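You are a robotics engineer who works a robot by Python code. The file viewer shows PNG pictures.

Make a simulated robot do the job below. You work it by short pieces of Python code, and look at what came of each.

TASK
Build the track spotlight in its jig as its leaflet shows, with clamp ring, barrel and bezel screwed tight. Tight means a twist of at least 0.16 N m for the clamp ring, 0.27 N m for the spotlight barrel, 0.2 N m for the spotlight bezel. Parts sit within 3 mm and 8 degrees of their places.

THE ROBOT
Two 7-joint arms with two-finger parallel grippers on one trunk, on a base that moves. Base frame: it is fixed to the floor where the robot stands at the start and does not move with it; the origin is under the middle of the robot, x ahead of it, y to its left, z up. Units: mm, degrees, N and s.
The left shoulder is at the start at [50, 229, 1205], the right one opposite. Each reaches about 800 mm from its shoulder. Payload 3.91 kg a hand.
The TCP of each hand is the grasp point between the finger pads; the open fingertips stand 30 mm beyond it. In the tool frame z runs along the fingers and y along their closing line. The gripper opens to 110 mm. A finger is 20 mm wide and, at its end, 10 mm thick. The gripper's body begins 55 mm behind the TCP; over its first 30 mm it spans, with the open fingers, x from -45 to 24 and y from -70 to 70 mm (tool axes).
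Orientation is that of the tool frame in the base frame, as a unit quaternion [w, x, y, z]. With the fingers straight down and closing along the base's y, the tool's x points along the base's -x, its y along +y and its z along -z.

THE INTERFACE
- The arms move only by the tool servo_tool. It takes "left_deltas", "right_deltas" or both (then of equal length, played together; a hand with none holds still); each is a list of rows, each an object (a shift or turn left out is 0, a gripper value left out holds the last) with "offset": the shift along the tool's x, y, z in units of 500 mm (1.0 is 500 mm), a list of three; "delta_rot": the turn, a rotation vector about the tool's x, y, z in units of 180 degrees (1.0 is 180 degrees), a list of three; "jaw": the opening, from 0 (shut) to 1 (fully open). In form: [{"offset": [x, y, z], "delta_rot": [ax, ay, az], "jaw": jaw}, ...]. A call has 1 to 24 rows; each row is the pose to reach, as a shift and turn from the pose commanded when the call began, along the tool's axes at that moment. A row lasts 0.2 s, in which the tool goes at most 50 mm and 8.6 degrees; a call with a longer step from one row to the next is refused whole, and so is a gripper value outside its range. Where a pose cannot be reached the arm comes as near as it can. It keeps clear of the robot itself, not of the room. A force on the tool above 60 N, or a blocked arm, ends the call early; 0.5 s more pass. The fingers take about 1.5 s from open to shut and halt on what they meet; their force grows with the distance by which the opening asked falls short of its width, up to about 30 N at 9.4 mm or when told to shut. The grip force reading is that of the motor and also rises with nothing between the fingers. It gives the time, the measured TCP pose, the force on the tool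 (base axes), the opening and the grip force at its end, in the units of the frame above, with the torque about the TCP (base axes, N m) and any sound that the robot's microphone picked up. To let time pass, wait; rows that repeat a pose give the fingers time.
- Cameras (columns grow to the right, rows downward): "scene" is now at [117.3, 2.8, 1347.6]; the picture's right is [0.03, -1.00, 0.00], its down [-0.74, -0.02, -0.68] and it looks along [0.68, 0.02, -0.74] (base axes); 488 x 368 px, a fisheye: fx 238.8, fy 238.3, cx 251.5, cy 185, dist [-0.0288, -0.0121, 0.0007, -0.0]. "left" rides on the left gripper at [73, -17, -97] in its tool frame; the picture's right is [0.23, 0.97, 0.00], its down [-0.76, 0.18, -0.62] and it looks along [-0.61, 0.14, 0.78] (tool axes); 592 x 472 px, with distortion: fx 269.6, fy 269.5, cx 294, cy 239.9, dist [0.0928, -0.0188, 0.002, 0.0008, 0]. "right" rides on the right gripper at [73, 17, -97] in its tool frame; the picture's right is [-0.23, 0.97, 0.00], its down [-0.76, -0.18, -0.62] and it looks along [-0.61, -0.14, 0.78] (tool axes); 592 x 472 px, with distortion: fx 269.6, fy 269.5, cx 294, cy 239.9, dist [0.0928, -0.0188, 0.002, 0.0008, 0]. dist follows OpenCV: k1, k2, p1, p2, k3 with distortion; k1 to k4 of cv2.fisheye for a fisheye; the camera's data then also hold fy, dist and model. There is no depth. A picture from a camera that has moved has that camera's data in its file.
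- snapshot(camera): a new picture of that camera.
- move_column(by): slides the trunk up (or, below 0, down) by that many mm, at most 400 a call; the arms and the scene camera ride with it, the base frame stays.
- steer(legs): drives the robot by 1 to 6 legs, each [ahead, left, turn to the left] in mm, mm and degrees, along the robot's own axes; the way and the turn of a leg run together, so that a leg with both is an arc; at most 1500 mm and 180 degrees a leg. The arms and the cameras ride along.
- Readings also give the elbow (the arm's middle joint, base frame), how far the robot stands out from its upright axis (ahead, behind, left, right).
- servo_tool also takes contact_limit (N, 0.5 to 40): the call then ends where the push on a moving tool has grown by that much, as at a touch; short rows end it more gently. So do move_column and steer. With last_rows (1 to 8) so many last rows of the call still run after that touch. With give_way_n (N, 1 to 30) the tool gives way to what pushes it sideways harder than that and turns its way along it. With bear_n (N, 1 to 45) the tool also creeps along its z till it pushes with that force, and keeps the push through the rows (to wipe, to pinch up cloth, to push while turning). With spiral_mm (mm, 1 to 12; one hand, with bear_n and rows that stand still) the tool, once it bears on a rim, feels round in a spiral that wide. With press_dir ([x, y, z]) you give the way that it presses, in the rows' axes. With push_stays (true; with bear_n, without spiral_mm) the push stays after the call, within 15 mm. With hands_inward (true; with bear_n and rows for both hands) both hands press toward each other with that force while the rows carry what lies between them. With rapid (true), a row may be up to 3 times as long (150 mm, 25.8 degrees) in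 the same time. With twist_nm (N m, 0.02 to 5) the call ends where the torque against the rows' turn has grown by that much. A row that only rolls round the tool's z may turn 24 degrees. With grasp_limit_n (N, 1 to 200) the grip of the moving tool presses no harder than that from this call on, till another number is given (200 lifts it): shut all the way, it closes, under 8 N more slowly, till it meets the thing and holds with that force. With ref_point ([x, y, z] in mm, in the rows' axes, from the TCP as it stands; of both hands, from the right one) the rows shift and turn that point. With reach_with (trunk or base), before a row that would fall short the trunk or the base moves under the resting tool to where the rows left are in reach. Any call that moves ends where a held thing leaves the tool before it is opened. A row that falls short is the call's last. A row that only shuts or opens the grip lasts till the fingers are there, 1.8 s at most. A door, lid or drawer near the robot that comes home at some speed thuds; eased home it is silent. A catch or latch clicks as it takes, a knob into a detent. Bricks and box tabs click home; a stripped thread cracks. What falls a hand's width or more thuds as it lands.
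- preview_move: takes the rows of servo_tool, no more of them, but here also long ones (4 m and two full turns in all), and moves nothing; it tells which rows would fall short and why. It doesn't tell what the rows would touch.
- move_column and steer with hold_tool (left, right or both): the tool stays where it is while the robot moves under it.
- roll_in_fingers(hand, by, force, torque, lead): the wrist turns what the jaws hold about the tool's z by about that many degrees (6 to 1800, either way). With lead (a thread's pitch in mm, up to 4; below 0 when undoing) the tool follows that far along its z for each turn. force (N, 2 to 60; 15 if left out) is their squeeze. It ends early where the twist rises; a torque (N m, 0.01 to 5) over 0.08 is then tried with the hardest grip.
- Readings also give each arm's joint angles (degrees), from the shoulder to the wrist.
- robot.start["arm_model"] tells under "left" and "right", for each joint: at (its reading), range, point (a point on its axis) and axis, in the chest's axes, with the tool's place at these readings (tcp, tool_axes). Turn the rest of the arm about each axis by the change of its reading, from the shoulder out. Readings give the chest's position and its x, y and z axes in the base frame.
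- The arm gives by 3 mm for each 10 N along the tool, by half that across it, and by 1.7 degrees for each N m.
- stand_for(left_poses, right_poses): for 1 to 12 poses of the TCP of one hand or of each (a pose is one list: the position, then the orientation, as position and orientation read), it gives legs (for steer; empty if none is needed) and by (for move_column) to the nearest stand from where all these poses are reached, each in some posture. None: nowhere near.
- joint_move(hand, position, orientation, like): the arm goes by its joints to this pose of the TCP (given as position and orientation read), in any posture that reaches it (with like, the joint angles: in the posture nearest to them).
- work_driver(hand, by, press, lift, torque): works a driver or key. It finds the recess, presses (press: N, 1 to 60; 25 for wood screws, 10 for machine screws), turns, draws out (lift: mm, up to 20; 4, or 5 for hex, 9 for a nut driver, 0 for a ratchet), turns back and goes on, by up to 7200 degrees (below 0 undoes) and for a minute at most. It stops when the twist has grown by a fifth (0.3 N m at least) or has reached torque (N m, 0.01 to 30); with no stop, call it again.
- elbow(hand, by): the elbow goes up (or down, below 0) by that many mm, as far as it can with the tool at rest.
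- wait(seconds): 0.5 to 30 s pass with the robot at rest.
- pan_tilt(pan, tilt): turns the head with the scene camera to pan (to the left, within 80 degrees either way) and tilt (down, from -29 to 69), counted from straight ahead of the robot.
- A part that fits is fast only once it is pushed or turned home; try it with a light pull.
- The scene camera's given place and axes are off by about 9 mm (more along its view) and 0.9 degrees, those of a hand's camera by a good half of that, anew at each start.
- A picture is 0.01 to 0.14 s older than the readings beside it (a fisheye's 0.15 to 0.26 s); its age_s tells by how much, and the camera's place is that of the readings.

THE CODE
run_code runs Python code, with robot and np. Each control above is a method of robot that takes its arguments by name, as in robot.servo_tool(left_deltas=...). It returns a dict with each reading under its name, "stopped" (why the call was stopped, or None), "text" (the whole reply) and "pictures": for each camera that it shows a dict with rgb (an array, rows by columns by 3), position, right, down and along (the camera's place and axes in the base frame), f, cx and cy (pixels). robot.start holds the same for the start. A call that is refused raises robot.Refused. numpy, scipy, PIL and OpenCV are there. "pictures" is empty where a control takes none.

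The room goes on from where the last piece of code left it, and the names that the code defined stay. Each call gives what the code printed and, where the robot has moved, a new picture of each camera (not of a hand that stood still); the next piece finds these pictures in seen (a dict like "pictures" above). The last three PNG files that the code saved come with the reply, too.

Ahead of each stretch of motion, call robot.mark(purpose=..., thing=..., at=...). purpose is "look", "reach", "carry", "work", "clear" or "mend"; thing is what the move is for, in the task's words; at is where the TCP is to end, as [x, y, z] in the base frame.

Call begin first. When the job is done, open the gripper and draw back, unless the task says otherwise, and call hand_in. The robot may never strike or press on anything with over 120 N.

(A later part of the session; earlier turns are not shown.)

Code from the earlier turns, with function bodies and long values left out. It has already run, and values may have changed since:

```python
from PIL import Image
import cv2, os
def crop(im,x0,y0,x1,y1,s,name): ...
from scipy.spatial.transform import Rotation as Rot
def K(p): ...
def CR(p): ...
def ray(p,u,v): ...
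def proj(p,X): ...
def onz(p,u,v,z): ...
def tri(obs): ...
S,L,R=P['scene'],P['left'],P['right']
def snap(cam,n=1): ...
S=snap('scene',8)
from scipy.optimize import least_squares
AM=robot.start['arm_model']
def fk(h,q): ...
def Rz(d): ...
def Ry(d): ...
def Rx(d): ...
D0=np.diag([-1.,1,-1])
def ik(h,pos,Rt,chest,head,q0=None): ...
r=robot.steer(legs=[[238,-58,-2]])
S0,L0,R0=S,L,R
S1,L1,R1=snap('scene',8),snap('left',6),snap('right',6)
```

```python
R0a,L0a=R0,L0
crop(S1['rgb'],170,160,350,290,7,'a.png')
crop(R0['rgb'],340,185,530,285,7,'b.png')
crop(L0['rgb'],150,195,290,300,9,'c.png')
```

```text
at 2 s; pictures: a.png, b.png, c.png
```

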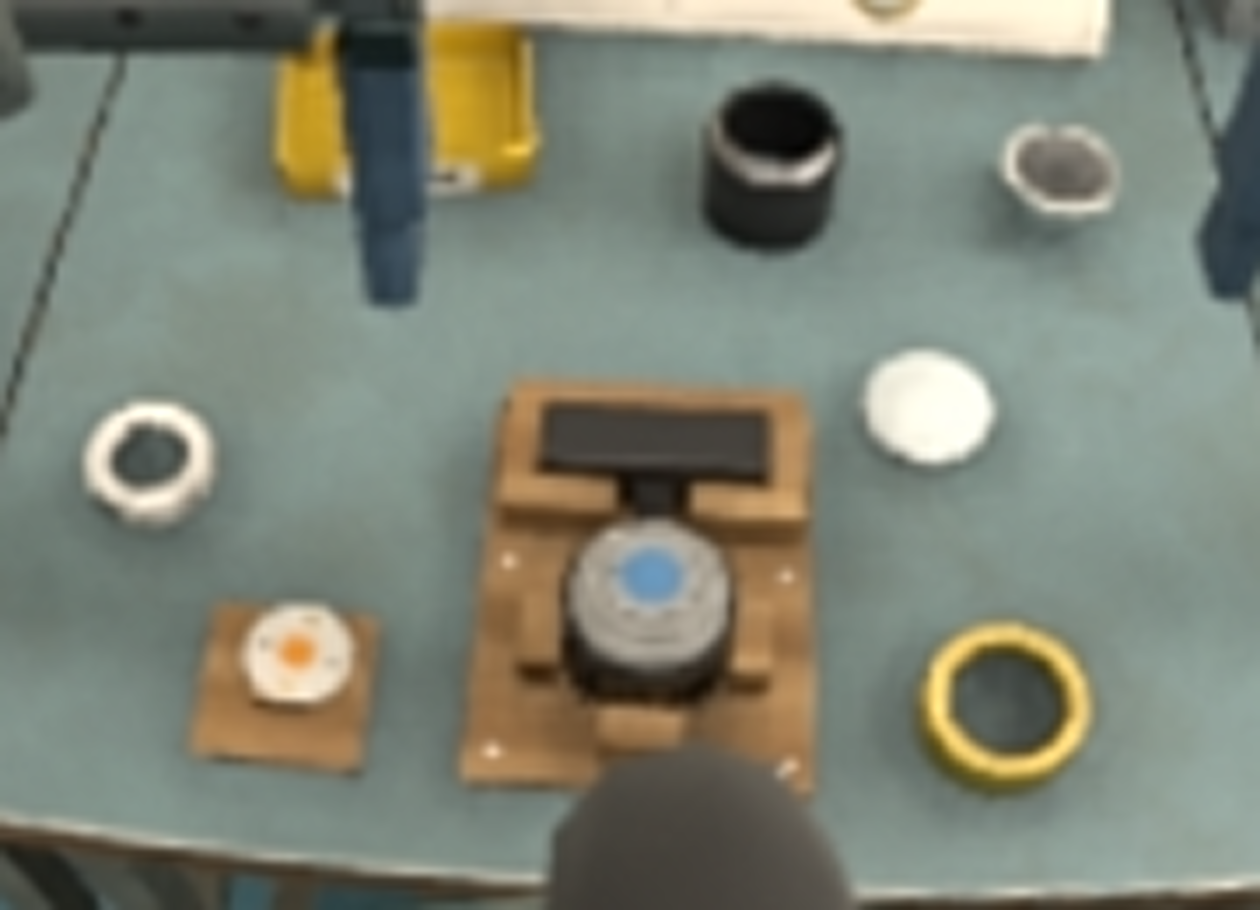

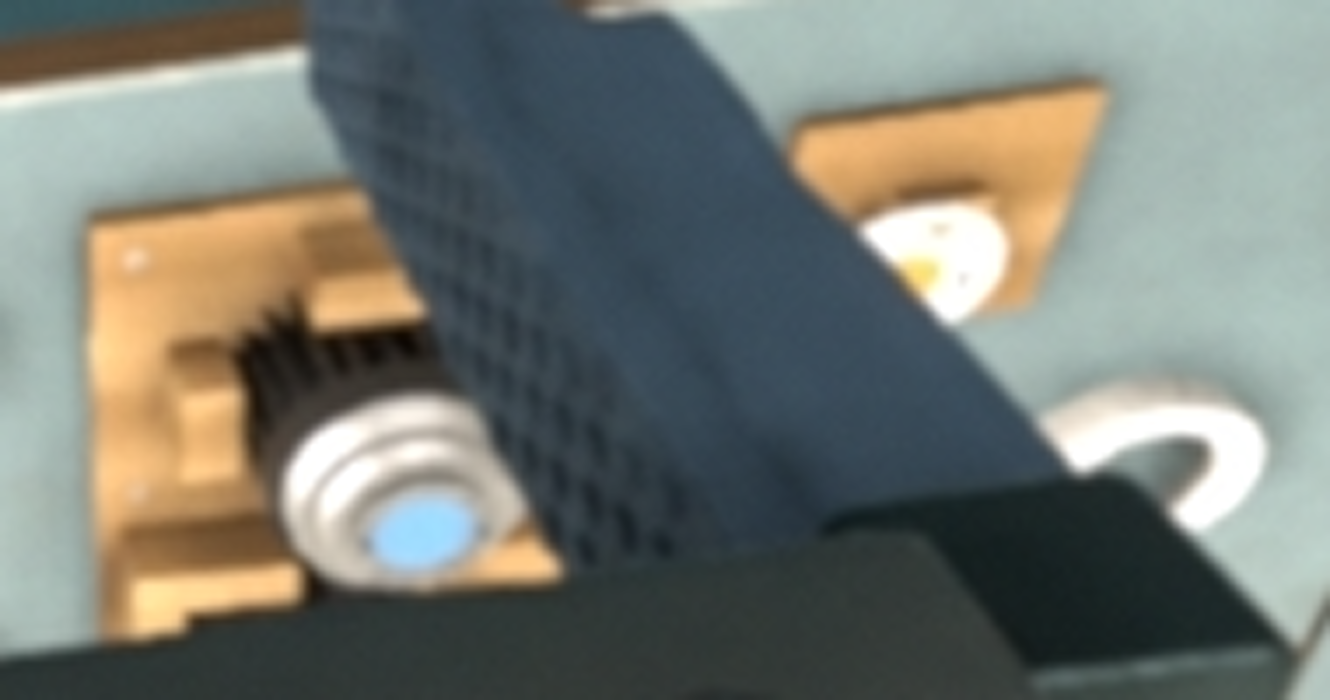

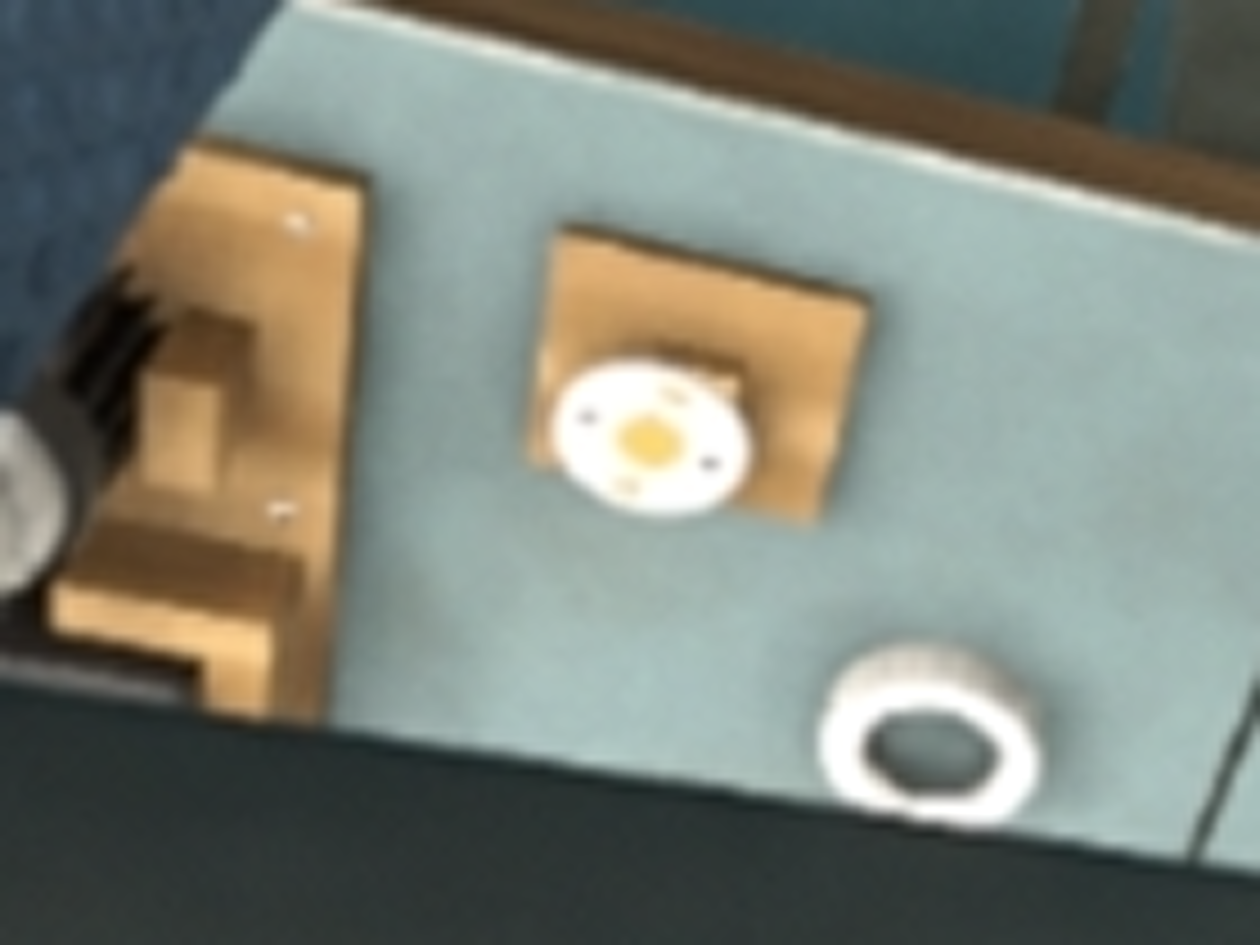

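```python
IM={'S0':('scene',S0),'L0':('left',L0),'R0':('right',R0),'S1':('scene',S1),'L1':('left',L1),'R1':('right',R1)}
OBS=[]
def add(img,o,s,d,sig=0.5):
    for n,(x,y) in d.items(): OBS.append((img,n,o[0]+(x+.5)/s-.5,o[1]+(y+.5)/s-.5,sig))
add('L1',(130,15),6,dict(sA=(108,146),sB=(659,332),sC=(143,581),sD=(620,715),jA=(52,62),jB=(720,288),pinR=(220,530),pinL=(369,574),pad=(296,550),led=(969,597),hR=(915,566),hL=(1019,627),tA=(897,348),tB=(1180,437),tD=(1093,727),tC=(840,657),ring=(1166,992),bC=(88,662),bD=(615,810)))
add('R1',(300,0),4,dict(sA=(464,121),sB=(903,2),sC=(434,436),sD=(803,350),jA=(424,85),pinR=(705,303),pinL=(825,274),pad=(762,287),hR=(1155,64),tC=(1015,195),bez=(178,297),disc=(250,702),refl=(121,989),bC=(432,503),bD=(855,410)))
OBS[:]=[o for o in OBS if o[1]!='bC']
add('S1',(170,160),7,dict(sB=(491,750),sC=(786,577),sD=(509,560),pad=(651,575),led=(297,651),hR=(331,662),hL=(265,642),ring=(150,456),bez=(1007,698),disc=(929,406),refl=(1059,170),tB=(192,752),tA=(362,768),jB=(462,777)))
add('R0',(340,185),7,dict(sA=(134,259),sC=(137,488),jA=(90,222),pad=(424,531),hL=(962,278),tB=(1108,90),tD=(1032,305)))
add('R0',(280,180),5,dict(bez=(175,307)))
add('L0',(150,195),9,dict(sB=(296,221),sD=(281,511),jB=(366,188),led=(650,440),hR=(588,416),hL=(710,463),tA=(558,236),tB=(868,306),tD=(818,524),ring=(931,750),bD=(272,628)))
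add('S0',(215,110),8,dict(pad=(591,474),led=(254,574),sB=(437,658),bez=(902,635),disc=(818,416),refl=(929,235),jB=(411,686),jA=(732,706),tB=(151,664),tA=(313,676)),0.7)
CAL={c:np.zeros(6) for c in ['scene','left','right']}
def corr(p,x):
    q=dict(p);C=CR(p);q['position']=np.array(p['position'])+C@x[:3];C2=C@Rot.from_rotvec(np.radians(x[3:])).as_matrix()
    q['right'],q['down'],q['along']=C2.T;return q
PT={};DEV={}
def cam(n): return corr(corr(IM[n][1],CAL[IM[n][0]]),DEV.get(n,np.zeros(6)))
def bundle(extra=None,show=True):
    names=sorted({o[1] for o in OBS if sum(k[1]==o[1] for k in OBS)>1});ims=list(IM)
    for n in names:
        if n not in PT: PT[n]=tri([(cam(o[0]),o[2],o[3]) for o in OBS if o[1]==n])[0]
    cs=list(CAL);x0=np.r_[np.concatenate([CAL[c] for c in cs]),np.concatenate([DEV.get(i,np.zeros(6)) for i in ims]),np.concatenate([PT[n] for n in names])]
    grp={i:[o for o in OBS if o[0]==i and o[1] in names] for i in ims}
    def un(x):
        for k,c in enumerate(cs): CAL[c]=x[6*k:6*k+6].copy()
        for k,c in enumerate(ims): DEV[c]=x[18+6*k:24+6*k].copy()
        b=18+6*len(ims)
        for k,n in enumerate(names): PT[n]=x[b+3*k:b+3*k+3].copy()
    def f(x):
        un(x);r=[]
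        for i in ims:
            g=grp[i]
            if g: r.append(((proj(cam(i),[PT[o[1]] for o in g])-np.array([o[2:4] for o in g]))/np.array([o[4] for o in g])[:,None]).ravel())
        for c in cs: r.append(CAL[c]/(np.array([5,5,8,.5,.5,.5]) if c=='scene' else np.array([3,3,4,.3,.3,.3])))
        for i in ims: r.append(DEV[i]/np.array([.5,.5,.5,.08,.08,.08]))
        r.append([(PT[a][2]-PT[b][2])/.3 for a,b in [('sA','sB'),('sA','sC'),('sA','sD'),('pinR','pinL'),('hR','hL'),('tA','tB'),('tA','tC'),('tA','tD')]])
        if extra: r.append(extra())
        return np.concatenate(r)
    s=least_squares(f,x0,loss='soft_l1');un(s.x)
    if show:
        print('cost',s.cost)
        for c in cs: print(c,np.round(CAL[c],2).tolist())
        for n in names: print(n,PT[n])
        for o in OBS:
            if o[1] in names:
                e=proj(cam(o[0]),PT[o[1]])[0]-o[2:4]
                if np.linalg.norm(e)>0.9: print('res',o[:2],e)
bundle()
```

```text
cost 17.31952291342856
scene [-0.66, 6.7, -0.08, -0.8, -0.04, -0.24]
left [-2.6, 1.7, 4.81, -0.22, -0.13, -0.18]
right [0.89, -0.31, -8.82, -0.23, 0.74, -0.3]
bD [652.6 -34.8 829.4]
bez [ 575.6 -211.6  818.3]
disc [ 707.4 -200.4  808.2]
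hL [601.3  45.8 815.1]
hR [594.   22.1 815.2]
jA [ 549.5 -143.3  803.9]
jB [556.5 -23.5 804.2]
led [597.6  34.2 815.6]
pad [602.2 -86.6 868.3]
pinL [603.2 -74.1 869.2]
pinR [601.7 -99.  869.2]
refl [ 809.3 -267.4  833.7]
ring [680.1 100.9 809.4]
sA [ 559.3 -134.2  807.7]
sB [565.5 -34.2 807.8]
sC [ 633.9 -138.9  807.7]
sD [640.  -38.8 807.7]
tA [559.1  11.8 804.4]
tB [562.7  71.4 804.4]
tC [617.6   7.9 804.3]
tD [621.8  68.2 804.4]
at 2 s; pictures: none, as the robot has not moved
```

```python
from scipy.ndimage import map_coordinates, gaussian_filter
from PIL import ImageDraw
def circ(c,r,n=90,a0=0,a1=360):
    a=np.radians(np.linspace(a0,a1,n));return np.c_[c[0]+r*np.cos(a),c[1]+r*np.sin(a),np.full(n,c[2])]
def view(p,X,half,s,curves=(),name=None,pts=()):
    u,v=proj(p,X)[0];x0,y0=int(u-half),int(v-half)
    M=np.array([[1/s,0,x0+.5/s-.5],[0,1/s,y0+.5/s-.5]])
    c=cv2.warpAffine(p['rgb'],M,(int(2*half*s),int(2*half*s)),flags=cv2.INTER_CUBIC|cv2.WARP_INVERSE_MAP)
    cols=[(255,0,0),(0,255,0),(0,0,255),(255,0,255),(0,255,255),(255,255,0)]
    for k,cv in enumerate(curves):
        uv=(proj(p,cv)-[x0,y0]+.5)*s-.5
        for a in uv: cv2.circle(c,(int(round(a[0])),int(round(a[1]))),1,cols[k%6],-1)
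    for q in pts:
        a=(proj(p,q)[0]-[x0,y0]+.5)*s-.5;cv2.drawMarker(c,(int(round(a[0])),int(round(a[1]))),(255,0,0),cv2.MARKER_CROSS,12,1)
    if name: Image.fromarray(c).save(name);print(name,'origin',(x0,y0),'scale',s)
    return c
def ortho(p,c,half,s=8,name=None):
    g=np.arange(-half,half,1/s);X=np.stack(np.broadcast_arrays(c[0]-g[:,None],c[1]-g[None,:],np.array(c[2],float)),-1)
    uv=proj(p,X.reshape(-1,3)).reshape(len(g),len(g),2).astype(np.float32)
    o=cv2.remap(p['rgb'],uv[...,0],uv[...,1],cv2.INTER_CUBIC)
    for k in range(-int(half//10),int(half//10)+1):
        t=int((half+10*k)*s);m=int(half*s)
        cv2.line(o,(t,m-4),(t,m+4),(255,0,0),1);cv2.line(o,(m-4,t),(m+4,t),(255,0,0),1)
    if name: Image.fromarray(o).save(name)
    return o
def save(name,*ims): Image.fromarray(np.hstack(ims)).save(name)
save('a.png',ortho(cam('L1'),PT['pad'],45),ortho(cam('R1'),PT['pad'],45))
save('b.png',ortho(cam('L1'),PT['led'],35),ortho(cam('L1'),PT['ring'],35))
save('c.png',ortho(cam('R1'),PT['bez'],40,6),ortho(cam('R1'),PT['disc'],40,6),ortho(cam('R1'),PT['refl'],40,6))
```

```text
at 2 s; pictures: a.png, b.png, c.png
```

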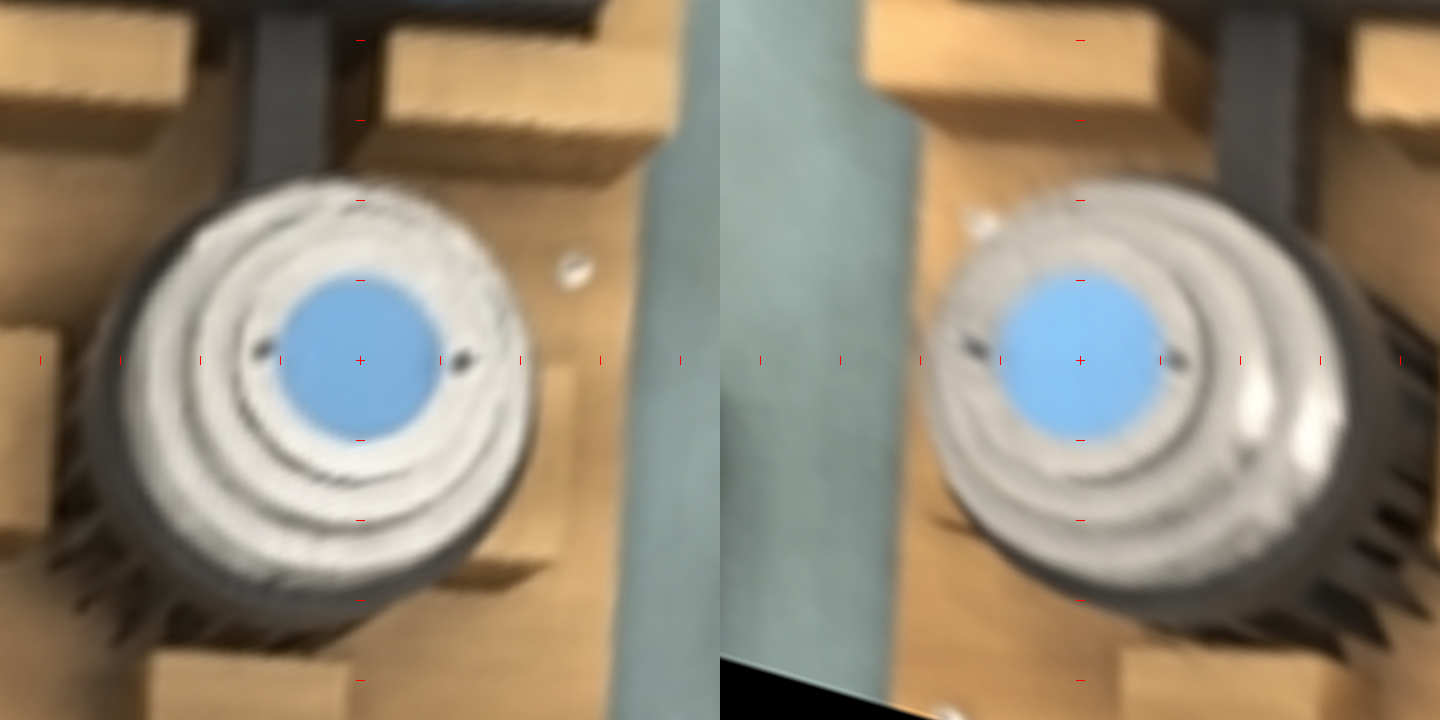

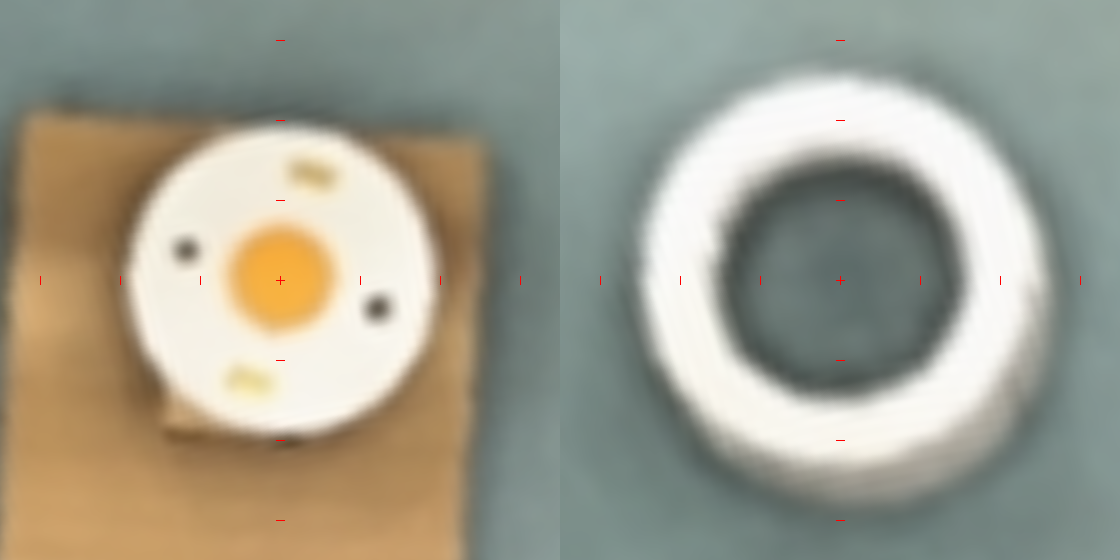

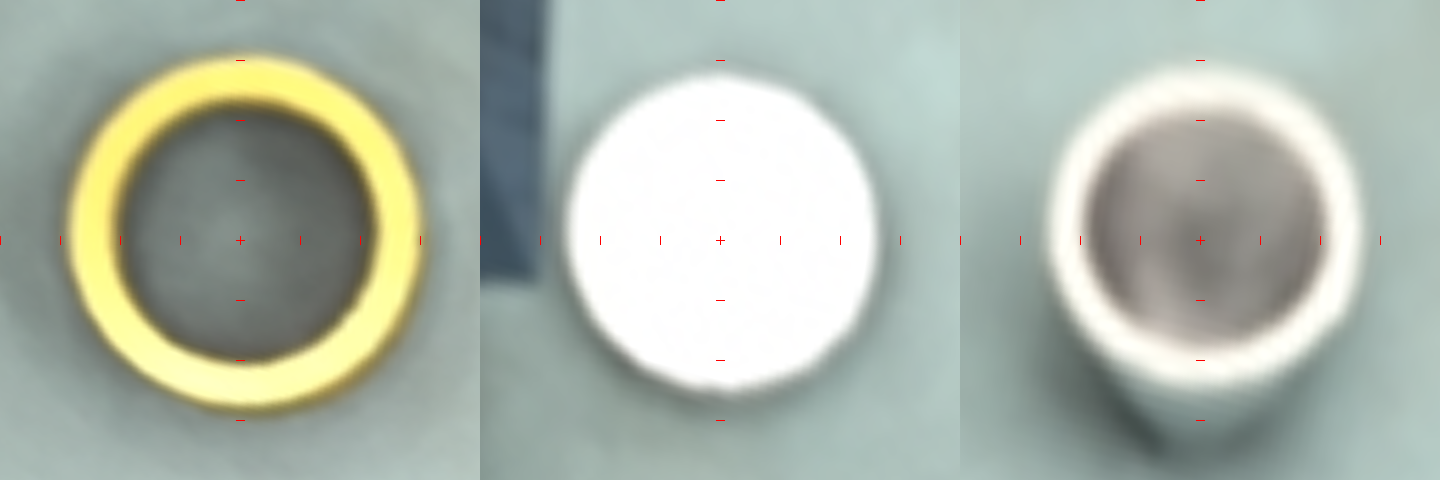

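```python
def q2R(q): return Rot.from_quat([q[1],q[2],q[3],q[0]]).as_matrix()
st=robot.snapshot(camera='left');print(st['text'])
def pose(r,h): return np.array(r[h+'_position'],float),q2R(r[h+'_orientation'])
ST1=r
for h,n in [('left','L1'),('right','R1')]:
    t,Rt=pose(r,h);p=IM[n][1]
    print(h,Rt.T@(p['position']-t),np.round(Rt.T@CR(p),4).tolist())
    t,Rt=pose(robot.start,h);p=IM[n[0]+'0'][1]
    print(h,Rt.T@(p['position']-t),np.round(Rt.T@CR(p),4).tolist())
    t,Rt=pose(r,h);p=cam(n);ims=[]
    for sg in (-1,1):
        cv=[t+Rt@np.array([x,sg*55,z]) for x in (-10,10) for z in np.arange(-20,30.1,2)]+[t+Rt@np.array([x,sg*y,30]) for x in np.arange(-10,10.1,1) for y in (55,65)]
        ims.append(view(p,t+Rt@np.array([0,sg*58,20]),45,8,[cv],name='tmp.png'))
    save(h+'.png',*ims)
os.remove('tmp.png')
```

```text
taken
left [ 73.2 -17.6 -97.6] [[0.2276, -0.762, -0.6062], [0.9738, 0.1799, 0.1395], [0.0027, -0.6221, 0.783]]
left [ 73.5 -18.5 -97.2] [[0.2278, -0.7613, -0.6071], [0.9737, 0.1783, 0.1419], [0.0002, -0.6234, 0.7818]]
tmp.png origin (134, 136) scale 8
tmp.png origin (365, 183) scale 8
right [ 73.7  16.4 -97.5] [[-0.2237, -0.7615, -0.6083], [0.9746, -0.1757, -0.1384], [-0.0015, -0.6238, 0.7816]]
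right [ 73.1  16.9 -98.8] [[-0.2291, -0.7608, -0.6072], [0.9734, -0.1791, -0.1427], [-0.0002, -0.6237, 0.7817]]
tmp.png origin (145, 186) scale 8
tmp.png origin (355, 147) scale 8
at 2 s; pictures: left.png, right.png
```

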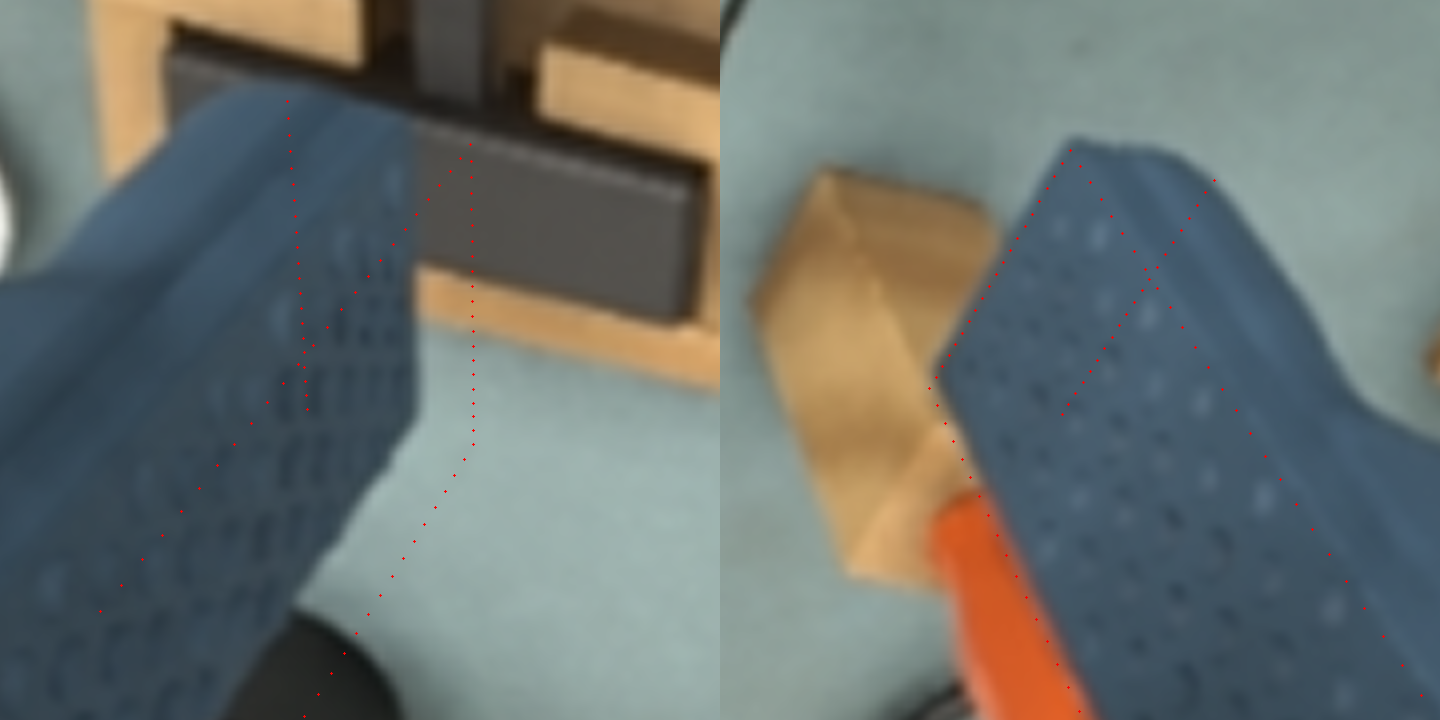

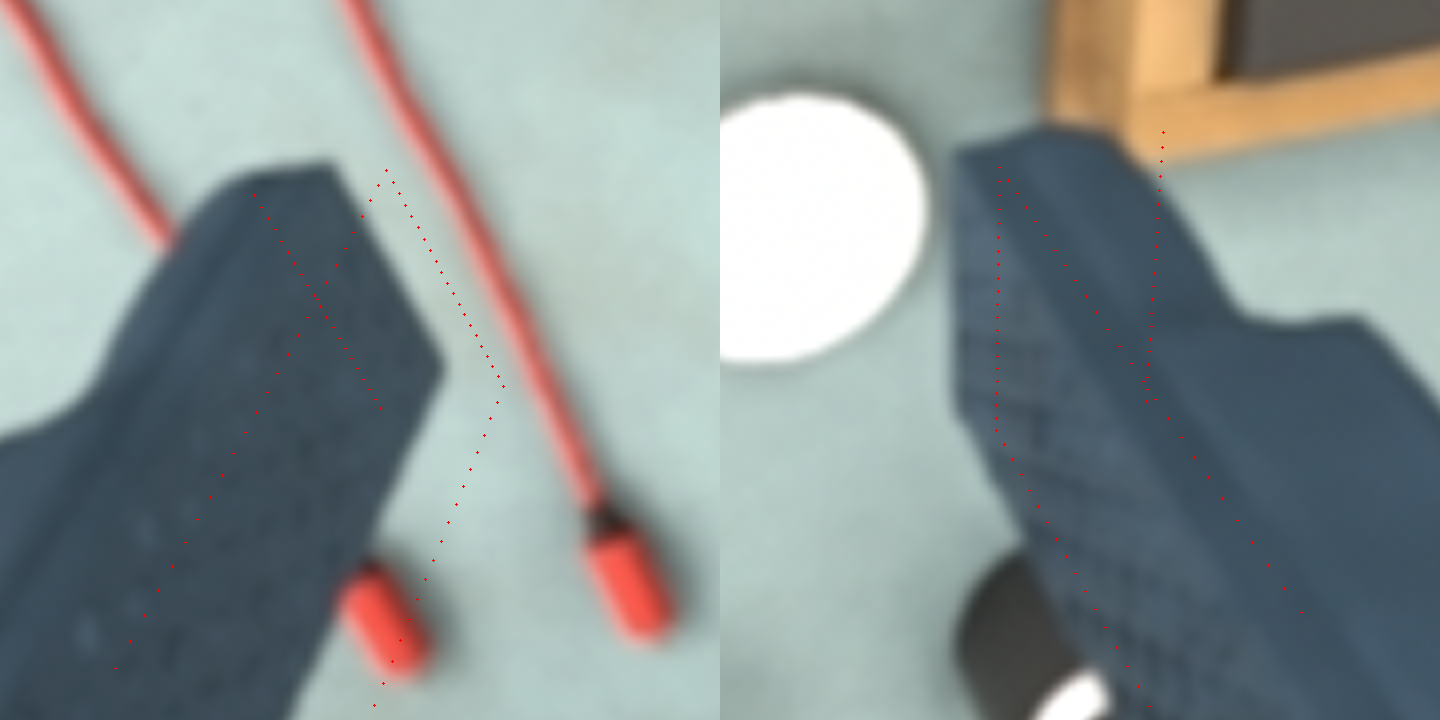

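```python
def mount(h):
    sg=1 if h=='left' else -1;a=np.radians(13.22);t=np.radians(38.57)
    rad=np.array([np.cos(a),-sg*np.sin(a),0]);al=-np.sin(t)*rad+np.cos(t)*np.array([0,0,1.]);dw=-np.cos(t)*rad-np.sin(t)*np.array([0,0,1.]);rt=np.cross(dw,al)
    return np.array([73.3,-sg*17.3,-97.4]),np.array([rt,dw,al]).T
def toolof(h,p):
    mp,mR=mount(h);Rt=CR(p)@mR.T;Rt=Rot.from_matrix(Rt).as_matrix();return np.array(p['position'])-Rt@mp,Rt
def tcam(h):
    mp,mR=mount(h);p=dict(IM['L1' if h=='left' else 'R1'][1]);p['position']=mp;p['right'],p['down'],p['along']=mR.T;return corr(p,CAL[h])
FO=[]
def addf(h,o,s,xy,P3): FO.append((h,np.array(P3,float),np.array([o[0]+(xy[0]+.5)/s-.5,o[1]+(xy[1]+.5)/s-.5])))
addf('left',(134,136),8,(415,120),(10,-55,30));addf('left',(134,136),8,(419,410),(-10,-55,30))
addf('left',(365,183),8,(352,138),(10,55,30));addf('left',(365,183),8,(216,372),(-10,55,30))
addf('right',(145,186),8,(333,160),(10,-55,30));addf('right',(145,186),8,(446,370),(-10,-55,30))
addf('right',(355,147),8,(232,153),(10,55,30));addf('right',(355,147),8,(235,412),(-10,55,30))
def fres(): return np.concatenate([(proj(tcam(h),X)[0]-uv)/0.6 for h,X,uv in FO])
bundle(fres);print(fres()*.6)
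for n in ['L0','L1','R0','R1']: print(n,toolof(IM[n][0],IM[n][1])[0],np.round(DEV[n],2).tolist())
```

```text
cost 26.53746417260842
scene [-1.85, 6.92, 2.91, -0.74, -0.02, -0.32]
left [-1.66, 2.11, 8.84, -0.22, -0.22, -0.23]
right [4.41, -0.01, -7.49, -0.33, 0.48, -0.46]
bD [654.9 -33.9 827.4]
bez [ 577.8 -210.6  817.2]
disc [ 710.  -199.5  806.5]
hL [603.6  46.6 813. ]
hR [596.3  22.9 813.1]
jA [ 551.9 -142.2  802.1]
jB [559.  -22.7 802.1]
led [600.   35.  813.5]
pad [604.5 -85.4 866.6]
pinL [605.4 -72.9 867.5]
pinR [603.9 -97.7 867.5]
refl [ 812.5 -266.5  831.8]
ring [682.2 101.6 807.4]
sA [ 561.7 -133.1  805.8]
sB [567.9 -33.3 805.9]
sC [ 636.3 -137.9  805.8]
sD [642.3 -38.  805.8]
tA [561.5  12.6 802.2]
tB [565.1  72.2 802.2]
tC [619.9   8.7 802.1]
tD [624.1  68.9 802.2]
[-0.1 -1.1  0.5  1.7  0.1 -0.6 -1.   0.9 -0.5 -0.3  0.8  0.8  0.  -0.6
 -0.1  0.4]
L0 [ 334.9  109.4 1095.9] [-0.03, 0.06, -0.05, -0.02, -0.01, -0.0]
L1 [ 573.6   37.6 1095.4] [-0.0, 0.0, -0.02, 0.01, 0.0, -0.02]
R0 [ 362.1 -206.1 1071.8] [0.31, 0.02, -0.05, -0.0, 0.07, -0.01]
R1 [ 591.  -277.4 1071.4] [-0.28, -0.04, 0.1, -0.01, -0.05, 0.0]
at 2 s; pictures: none, as the robot has not moved
```

```python
from scipy.spatial.transform import Slerp
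from scipy.ndimage import gaussian_filter1d
LAST={}
def rep(r,h=None):
    LAST['r']=r
    print('t',r['time_s'],'stopped:',r['stopped'])
    for k in ([h] if h else ['left','right']):
        t,Rt=pose(r,k);e=Rot.from_matrix(Rt@D0).as_euler('zyx',degrees=True)
        print(k,t,'yaw,pitch,roll',e,'F',r[k+'_ft_force'],'T',r[k+'_wrist_torque'],'w',r[k+'_width'],'g',r[k+'_gripper_force'],'q',r[k+'_joint angles'])
    known=('time_s','left_','right_','trunk','robot x','stands','chest','head')
    for l in r['text'].split('\n'):
        if not l.startswith(known): print('  |',l)
def now(h):
    p=robot.snapshot(camera=h)['pictures'][h];return toolof(h,p)
def DN(yaw): return Rz(yaw)@D0
JAW={'left':1.0,'right':1.0}
def mkrows(h,wps,v=42.,w=7.5,smooth=12.,jaw=None,jspan=(0,1),start=None,n=None):
    t0,R0_=start if start is not None else now(h)
    Ps=[t0]+[np.array(a,float) for a,b in wps];Rs=[R0_]
    for a,b in wps: Rs.append(Rs[-1] if b is None else b)
    seg=[max(np.linalg.norm(Ps[i+1]-Ps[i])/v,np.degrees(Rot.from_matrix(Rs[i+1]@Rs[i].T).magnitude())/w,1e-3) for i in range(len(wps))]
    T=np.r_[0,np.cumsum(seg)];g=np.linspace(0,T[-1],600)
    X=np.array([np.interp(g,T,np.array(Ps)[:,k]) for k in range(3)]).T
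    if len(wps)>1 and smooth:
        sg=smooth/v/(g[1]-g[0]);m=599
        Xp=np.vstack([2*X[0]-X[m:0:-1],X,2*X[-1]-X[-2:-m-2:-1]]);X=gaussian_filter1d(Xp,sg,axis=0)[m:m+600]
    sl=Slerp(T,Rot.from_matrix(np.array(Rs)))
    N=n or int(np.ceil(T[-1]+1.2))
    wt=np.ones(N)
    if N>=3: wt[0]=.55;wt[-1]=.35
    s=np.cumsum(wt)/wt.sum();rows=[]
    for k,f in enumerate(s):
        tt=min(f*T[-1],T[-1]);P_=np.array([np.interp(tt,g,X[:,j]) for j in range(3)])
        row={'offset':(R0_.T@(P_-t0)/500).tolist(),'delta_rot':(Rot.from_matrix(R0_.T@sl(tt).as_matrix()).as_rotvec()/np.pi).tolist()}
        if jaw is not None and f>=jspan[0]-1e-9: row['jaw']=float(jaw/110)
        rows.append(row)
    return rows
def go(h,wps,kw={},**k):
    rows=mkrows(h,wps,**k);pv=robot.preview_move(**{h+'_deltas':rows})
    print(len(rows),'rows; preview:',pv['text'][:300])
    r=robot.servo_tool(**{h+'_deltas':rows},**kw);rep(r,h);return r
robot.mark(purpose="reach",thing="LED board",at=[600,35,880])
r=robot.move_column(by=-80);rep(r)
rows=mkrows('left',[([600,35,880],DN(-17))],jaw=58)
print(robot.preview_move(left_deltas=rows))
```

```text
t 3.6 stopped: None
left [ 574.5   38.6 1017.4] yaw,pitch,roll [-1.9  0.  -0. ] F [0.7, -0.7, 0.6] T [-0.03, -0.05, 0.05] w 110.2 g 0.1 q [90.8, 37.0, -73.5, 124.4, -79.7, 103.5, -91.2]
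right [ 591.7 -277.7  990.3] yaw,pitch,roll [-2.1  0.  -0. ] F [0.8, 0.2, -0.4] T [0.0, -0.01, 0.02] w 109.8 g 0.1 q [75.3, 52.7, -60.9, 124.7, -87.5, 109.2, -109.8]
{'stopped': None, 'text': 'every row is in reach', 'every row is in reach': '', 'pictures': {}}
at 4 s; pictures: scene, right, left
```

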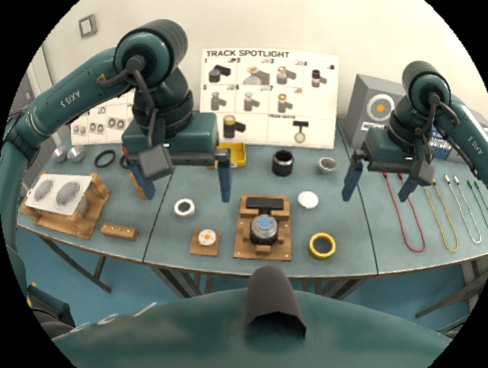

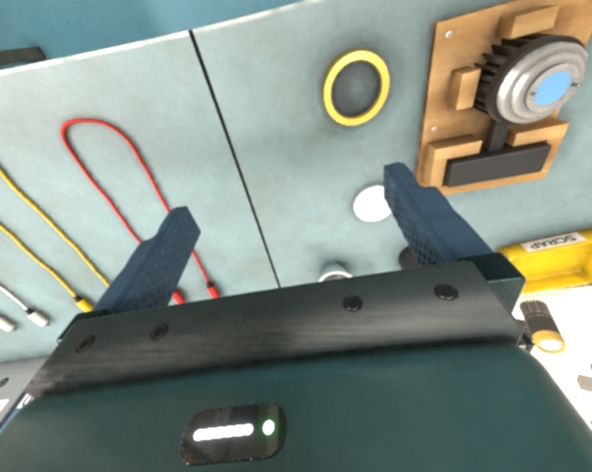

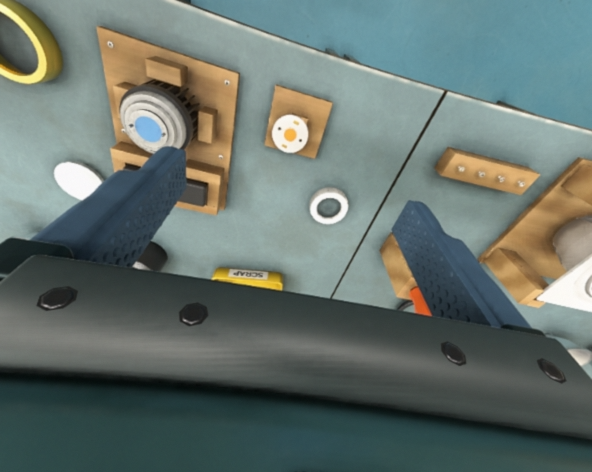

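```python
IM['S2']=('scene',snap('scene',8));IM['L2']=('left',snap('left',6));IM['R2']=('right',snap('right',6))
crop(IM['S2'][1]['rgb'],195,42,345,155,8,'a.png')
r=go('left',[([600,35,880],DN(-17))],jaw=58)
IM['L3']=('left',snap('left',6))
crop(IM['L2'][1]['rgb'],90,20,360,235,5,'b.png')
crop(IM['R2'][1]['rgb'],310,0,592,230,5,'c.png')
```

```text
5 rows; preview: every row is in reach
t 5.1 stopped: None
left [600.3  34.2 878.3] yaw,pitch,roll [-16.8  -0.    0.1] F [-0.5, -0.1, -1.3] T [-0.03, -0.04, 0.0] w 58.1 g 0.2 q [79.2, 37.6, -89.5, 120.5, -100.5, 89.1, -112.0]
  | left joints allow a turn about the tool's z of: [60.0, -290.0]
at 5 s; pictures: scene, left, a.png, b.png, c.png
```

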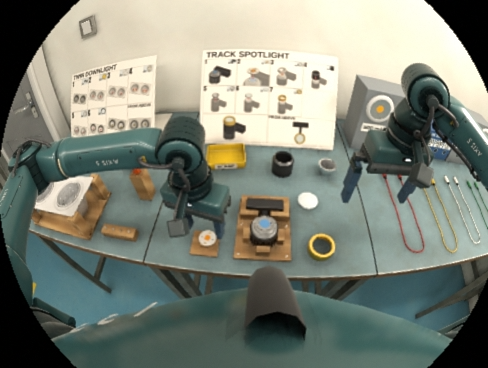

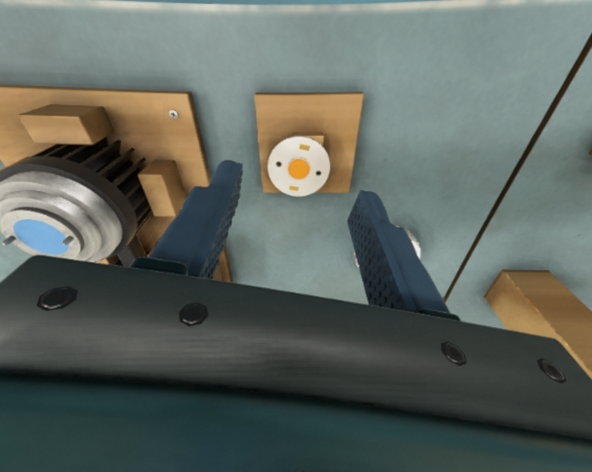

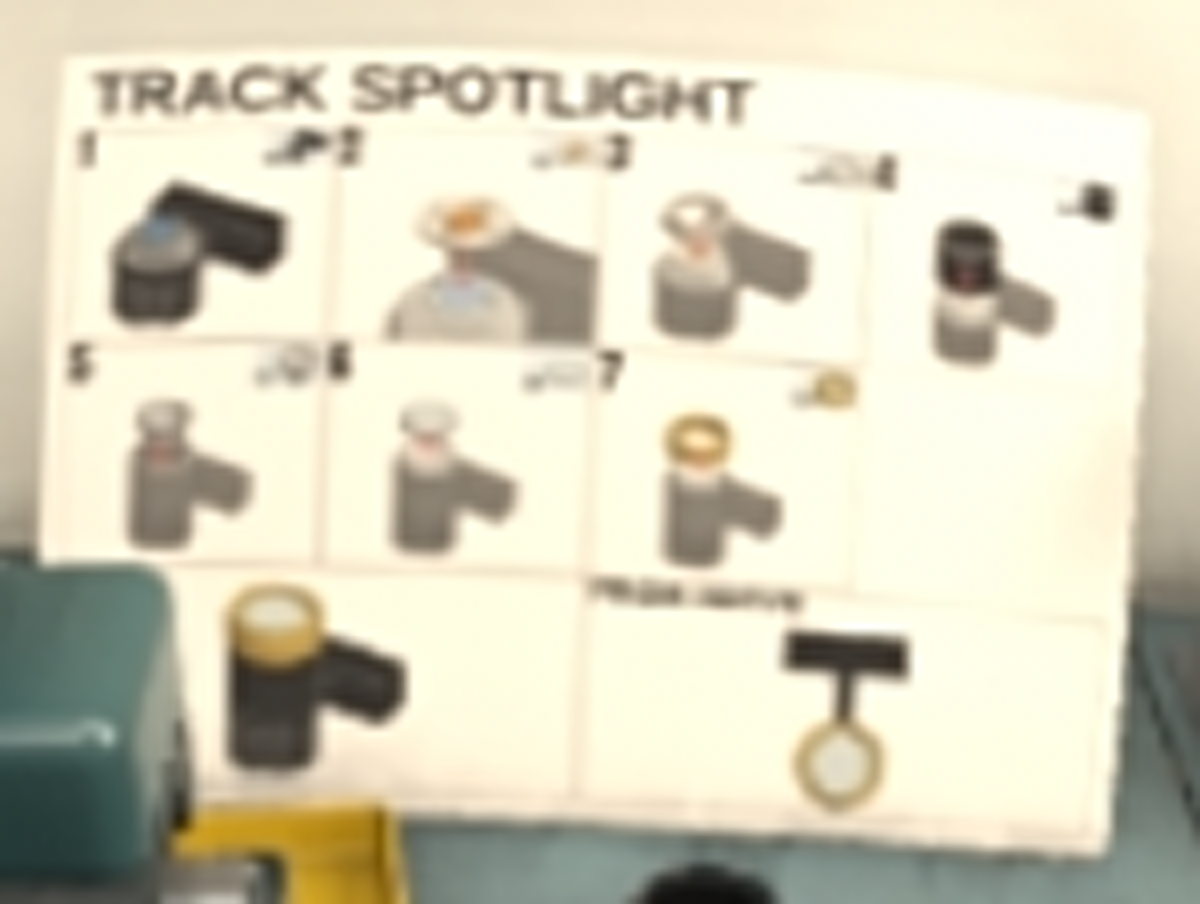

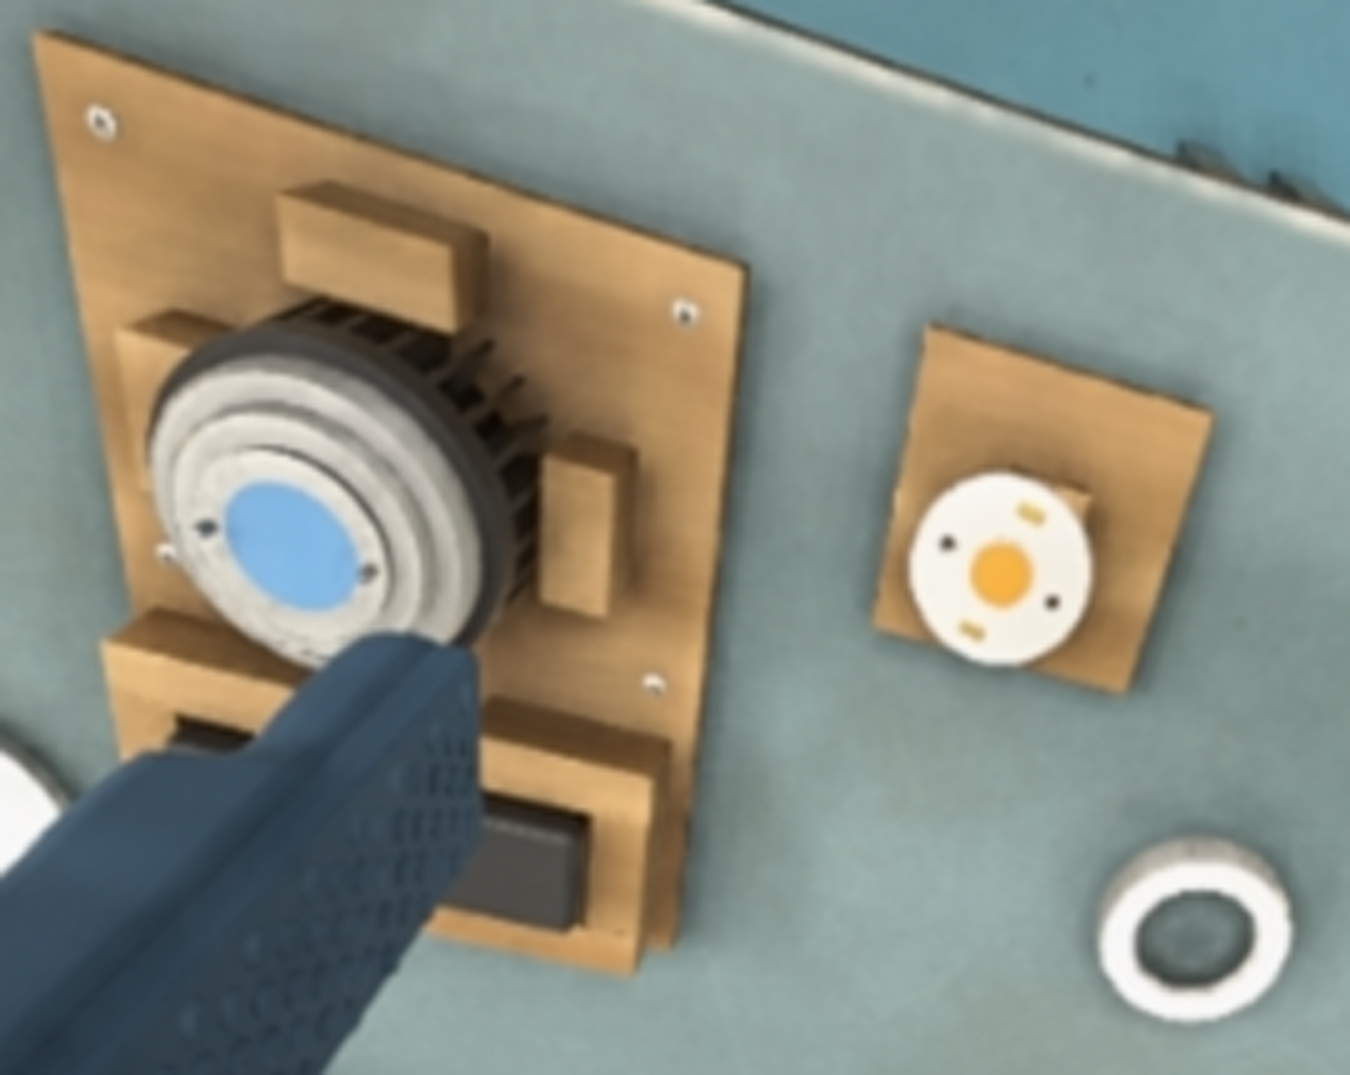

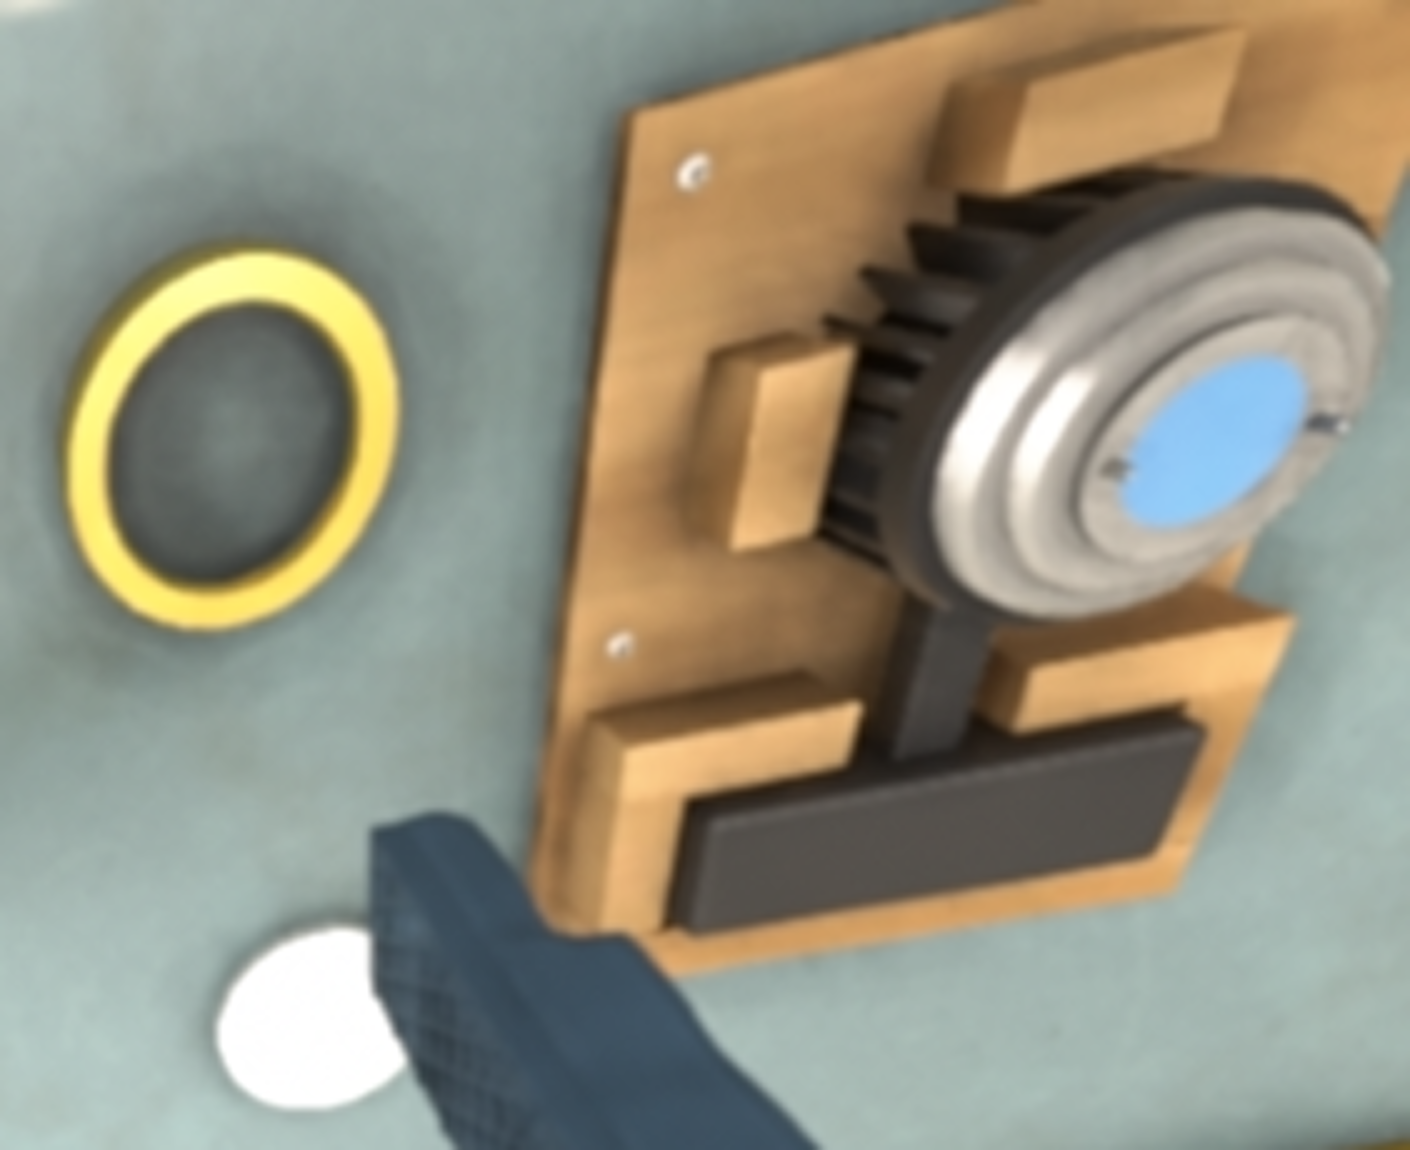

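```python
add('L2',(90,20),5,dict(sA=(101,121),sB=(684,312),sD=(654,684),jA=(35,34),jB=(749,267),pad=(293,545),led=(1001,574),hR=(947,542),hL=(1051,602),tA=(928,325),tB=(1214,412),tD=(1126,693),tC=(874,626),ring=(1195,940),bD=(649,781)))
add('R2',(310,0),5,dict(sA=(694,172),sC=(621,646),jA=(632,115),pad=(1214,442),bD=(1296,620)))
crop(IM['L3'][1]['rgb'],0,75,215,275,6,'a.png')
crop(IM['L3'][1]['rgb'],205,80,395,235,7,'b.png')
```

```text
at 5 s; pictures: a.png, b.png
```

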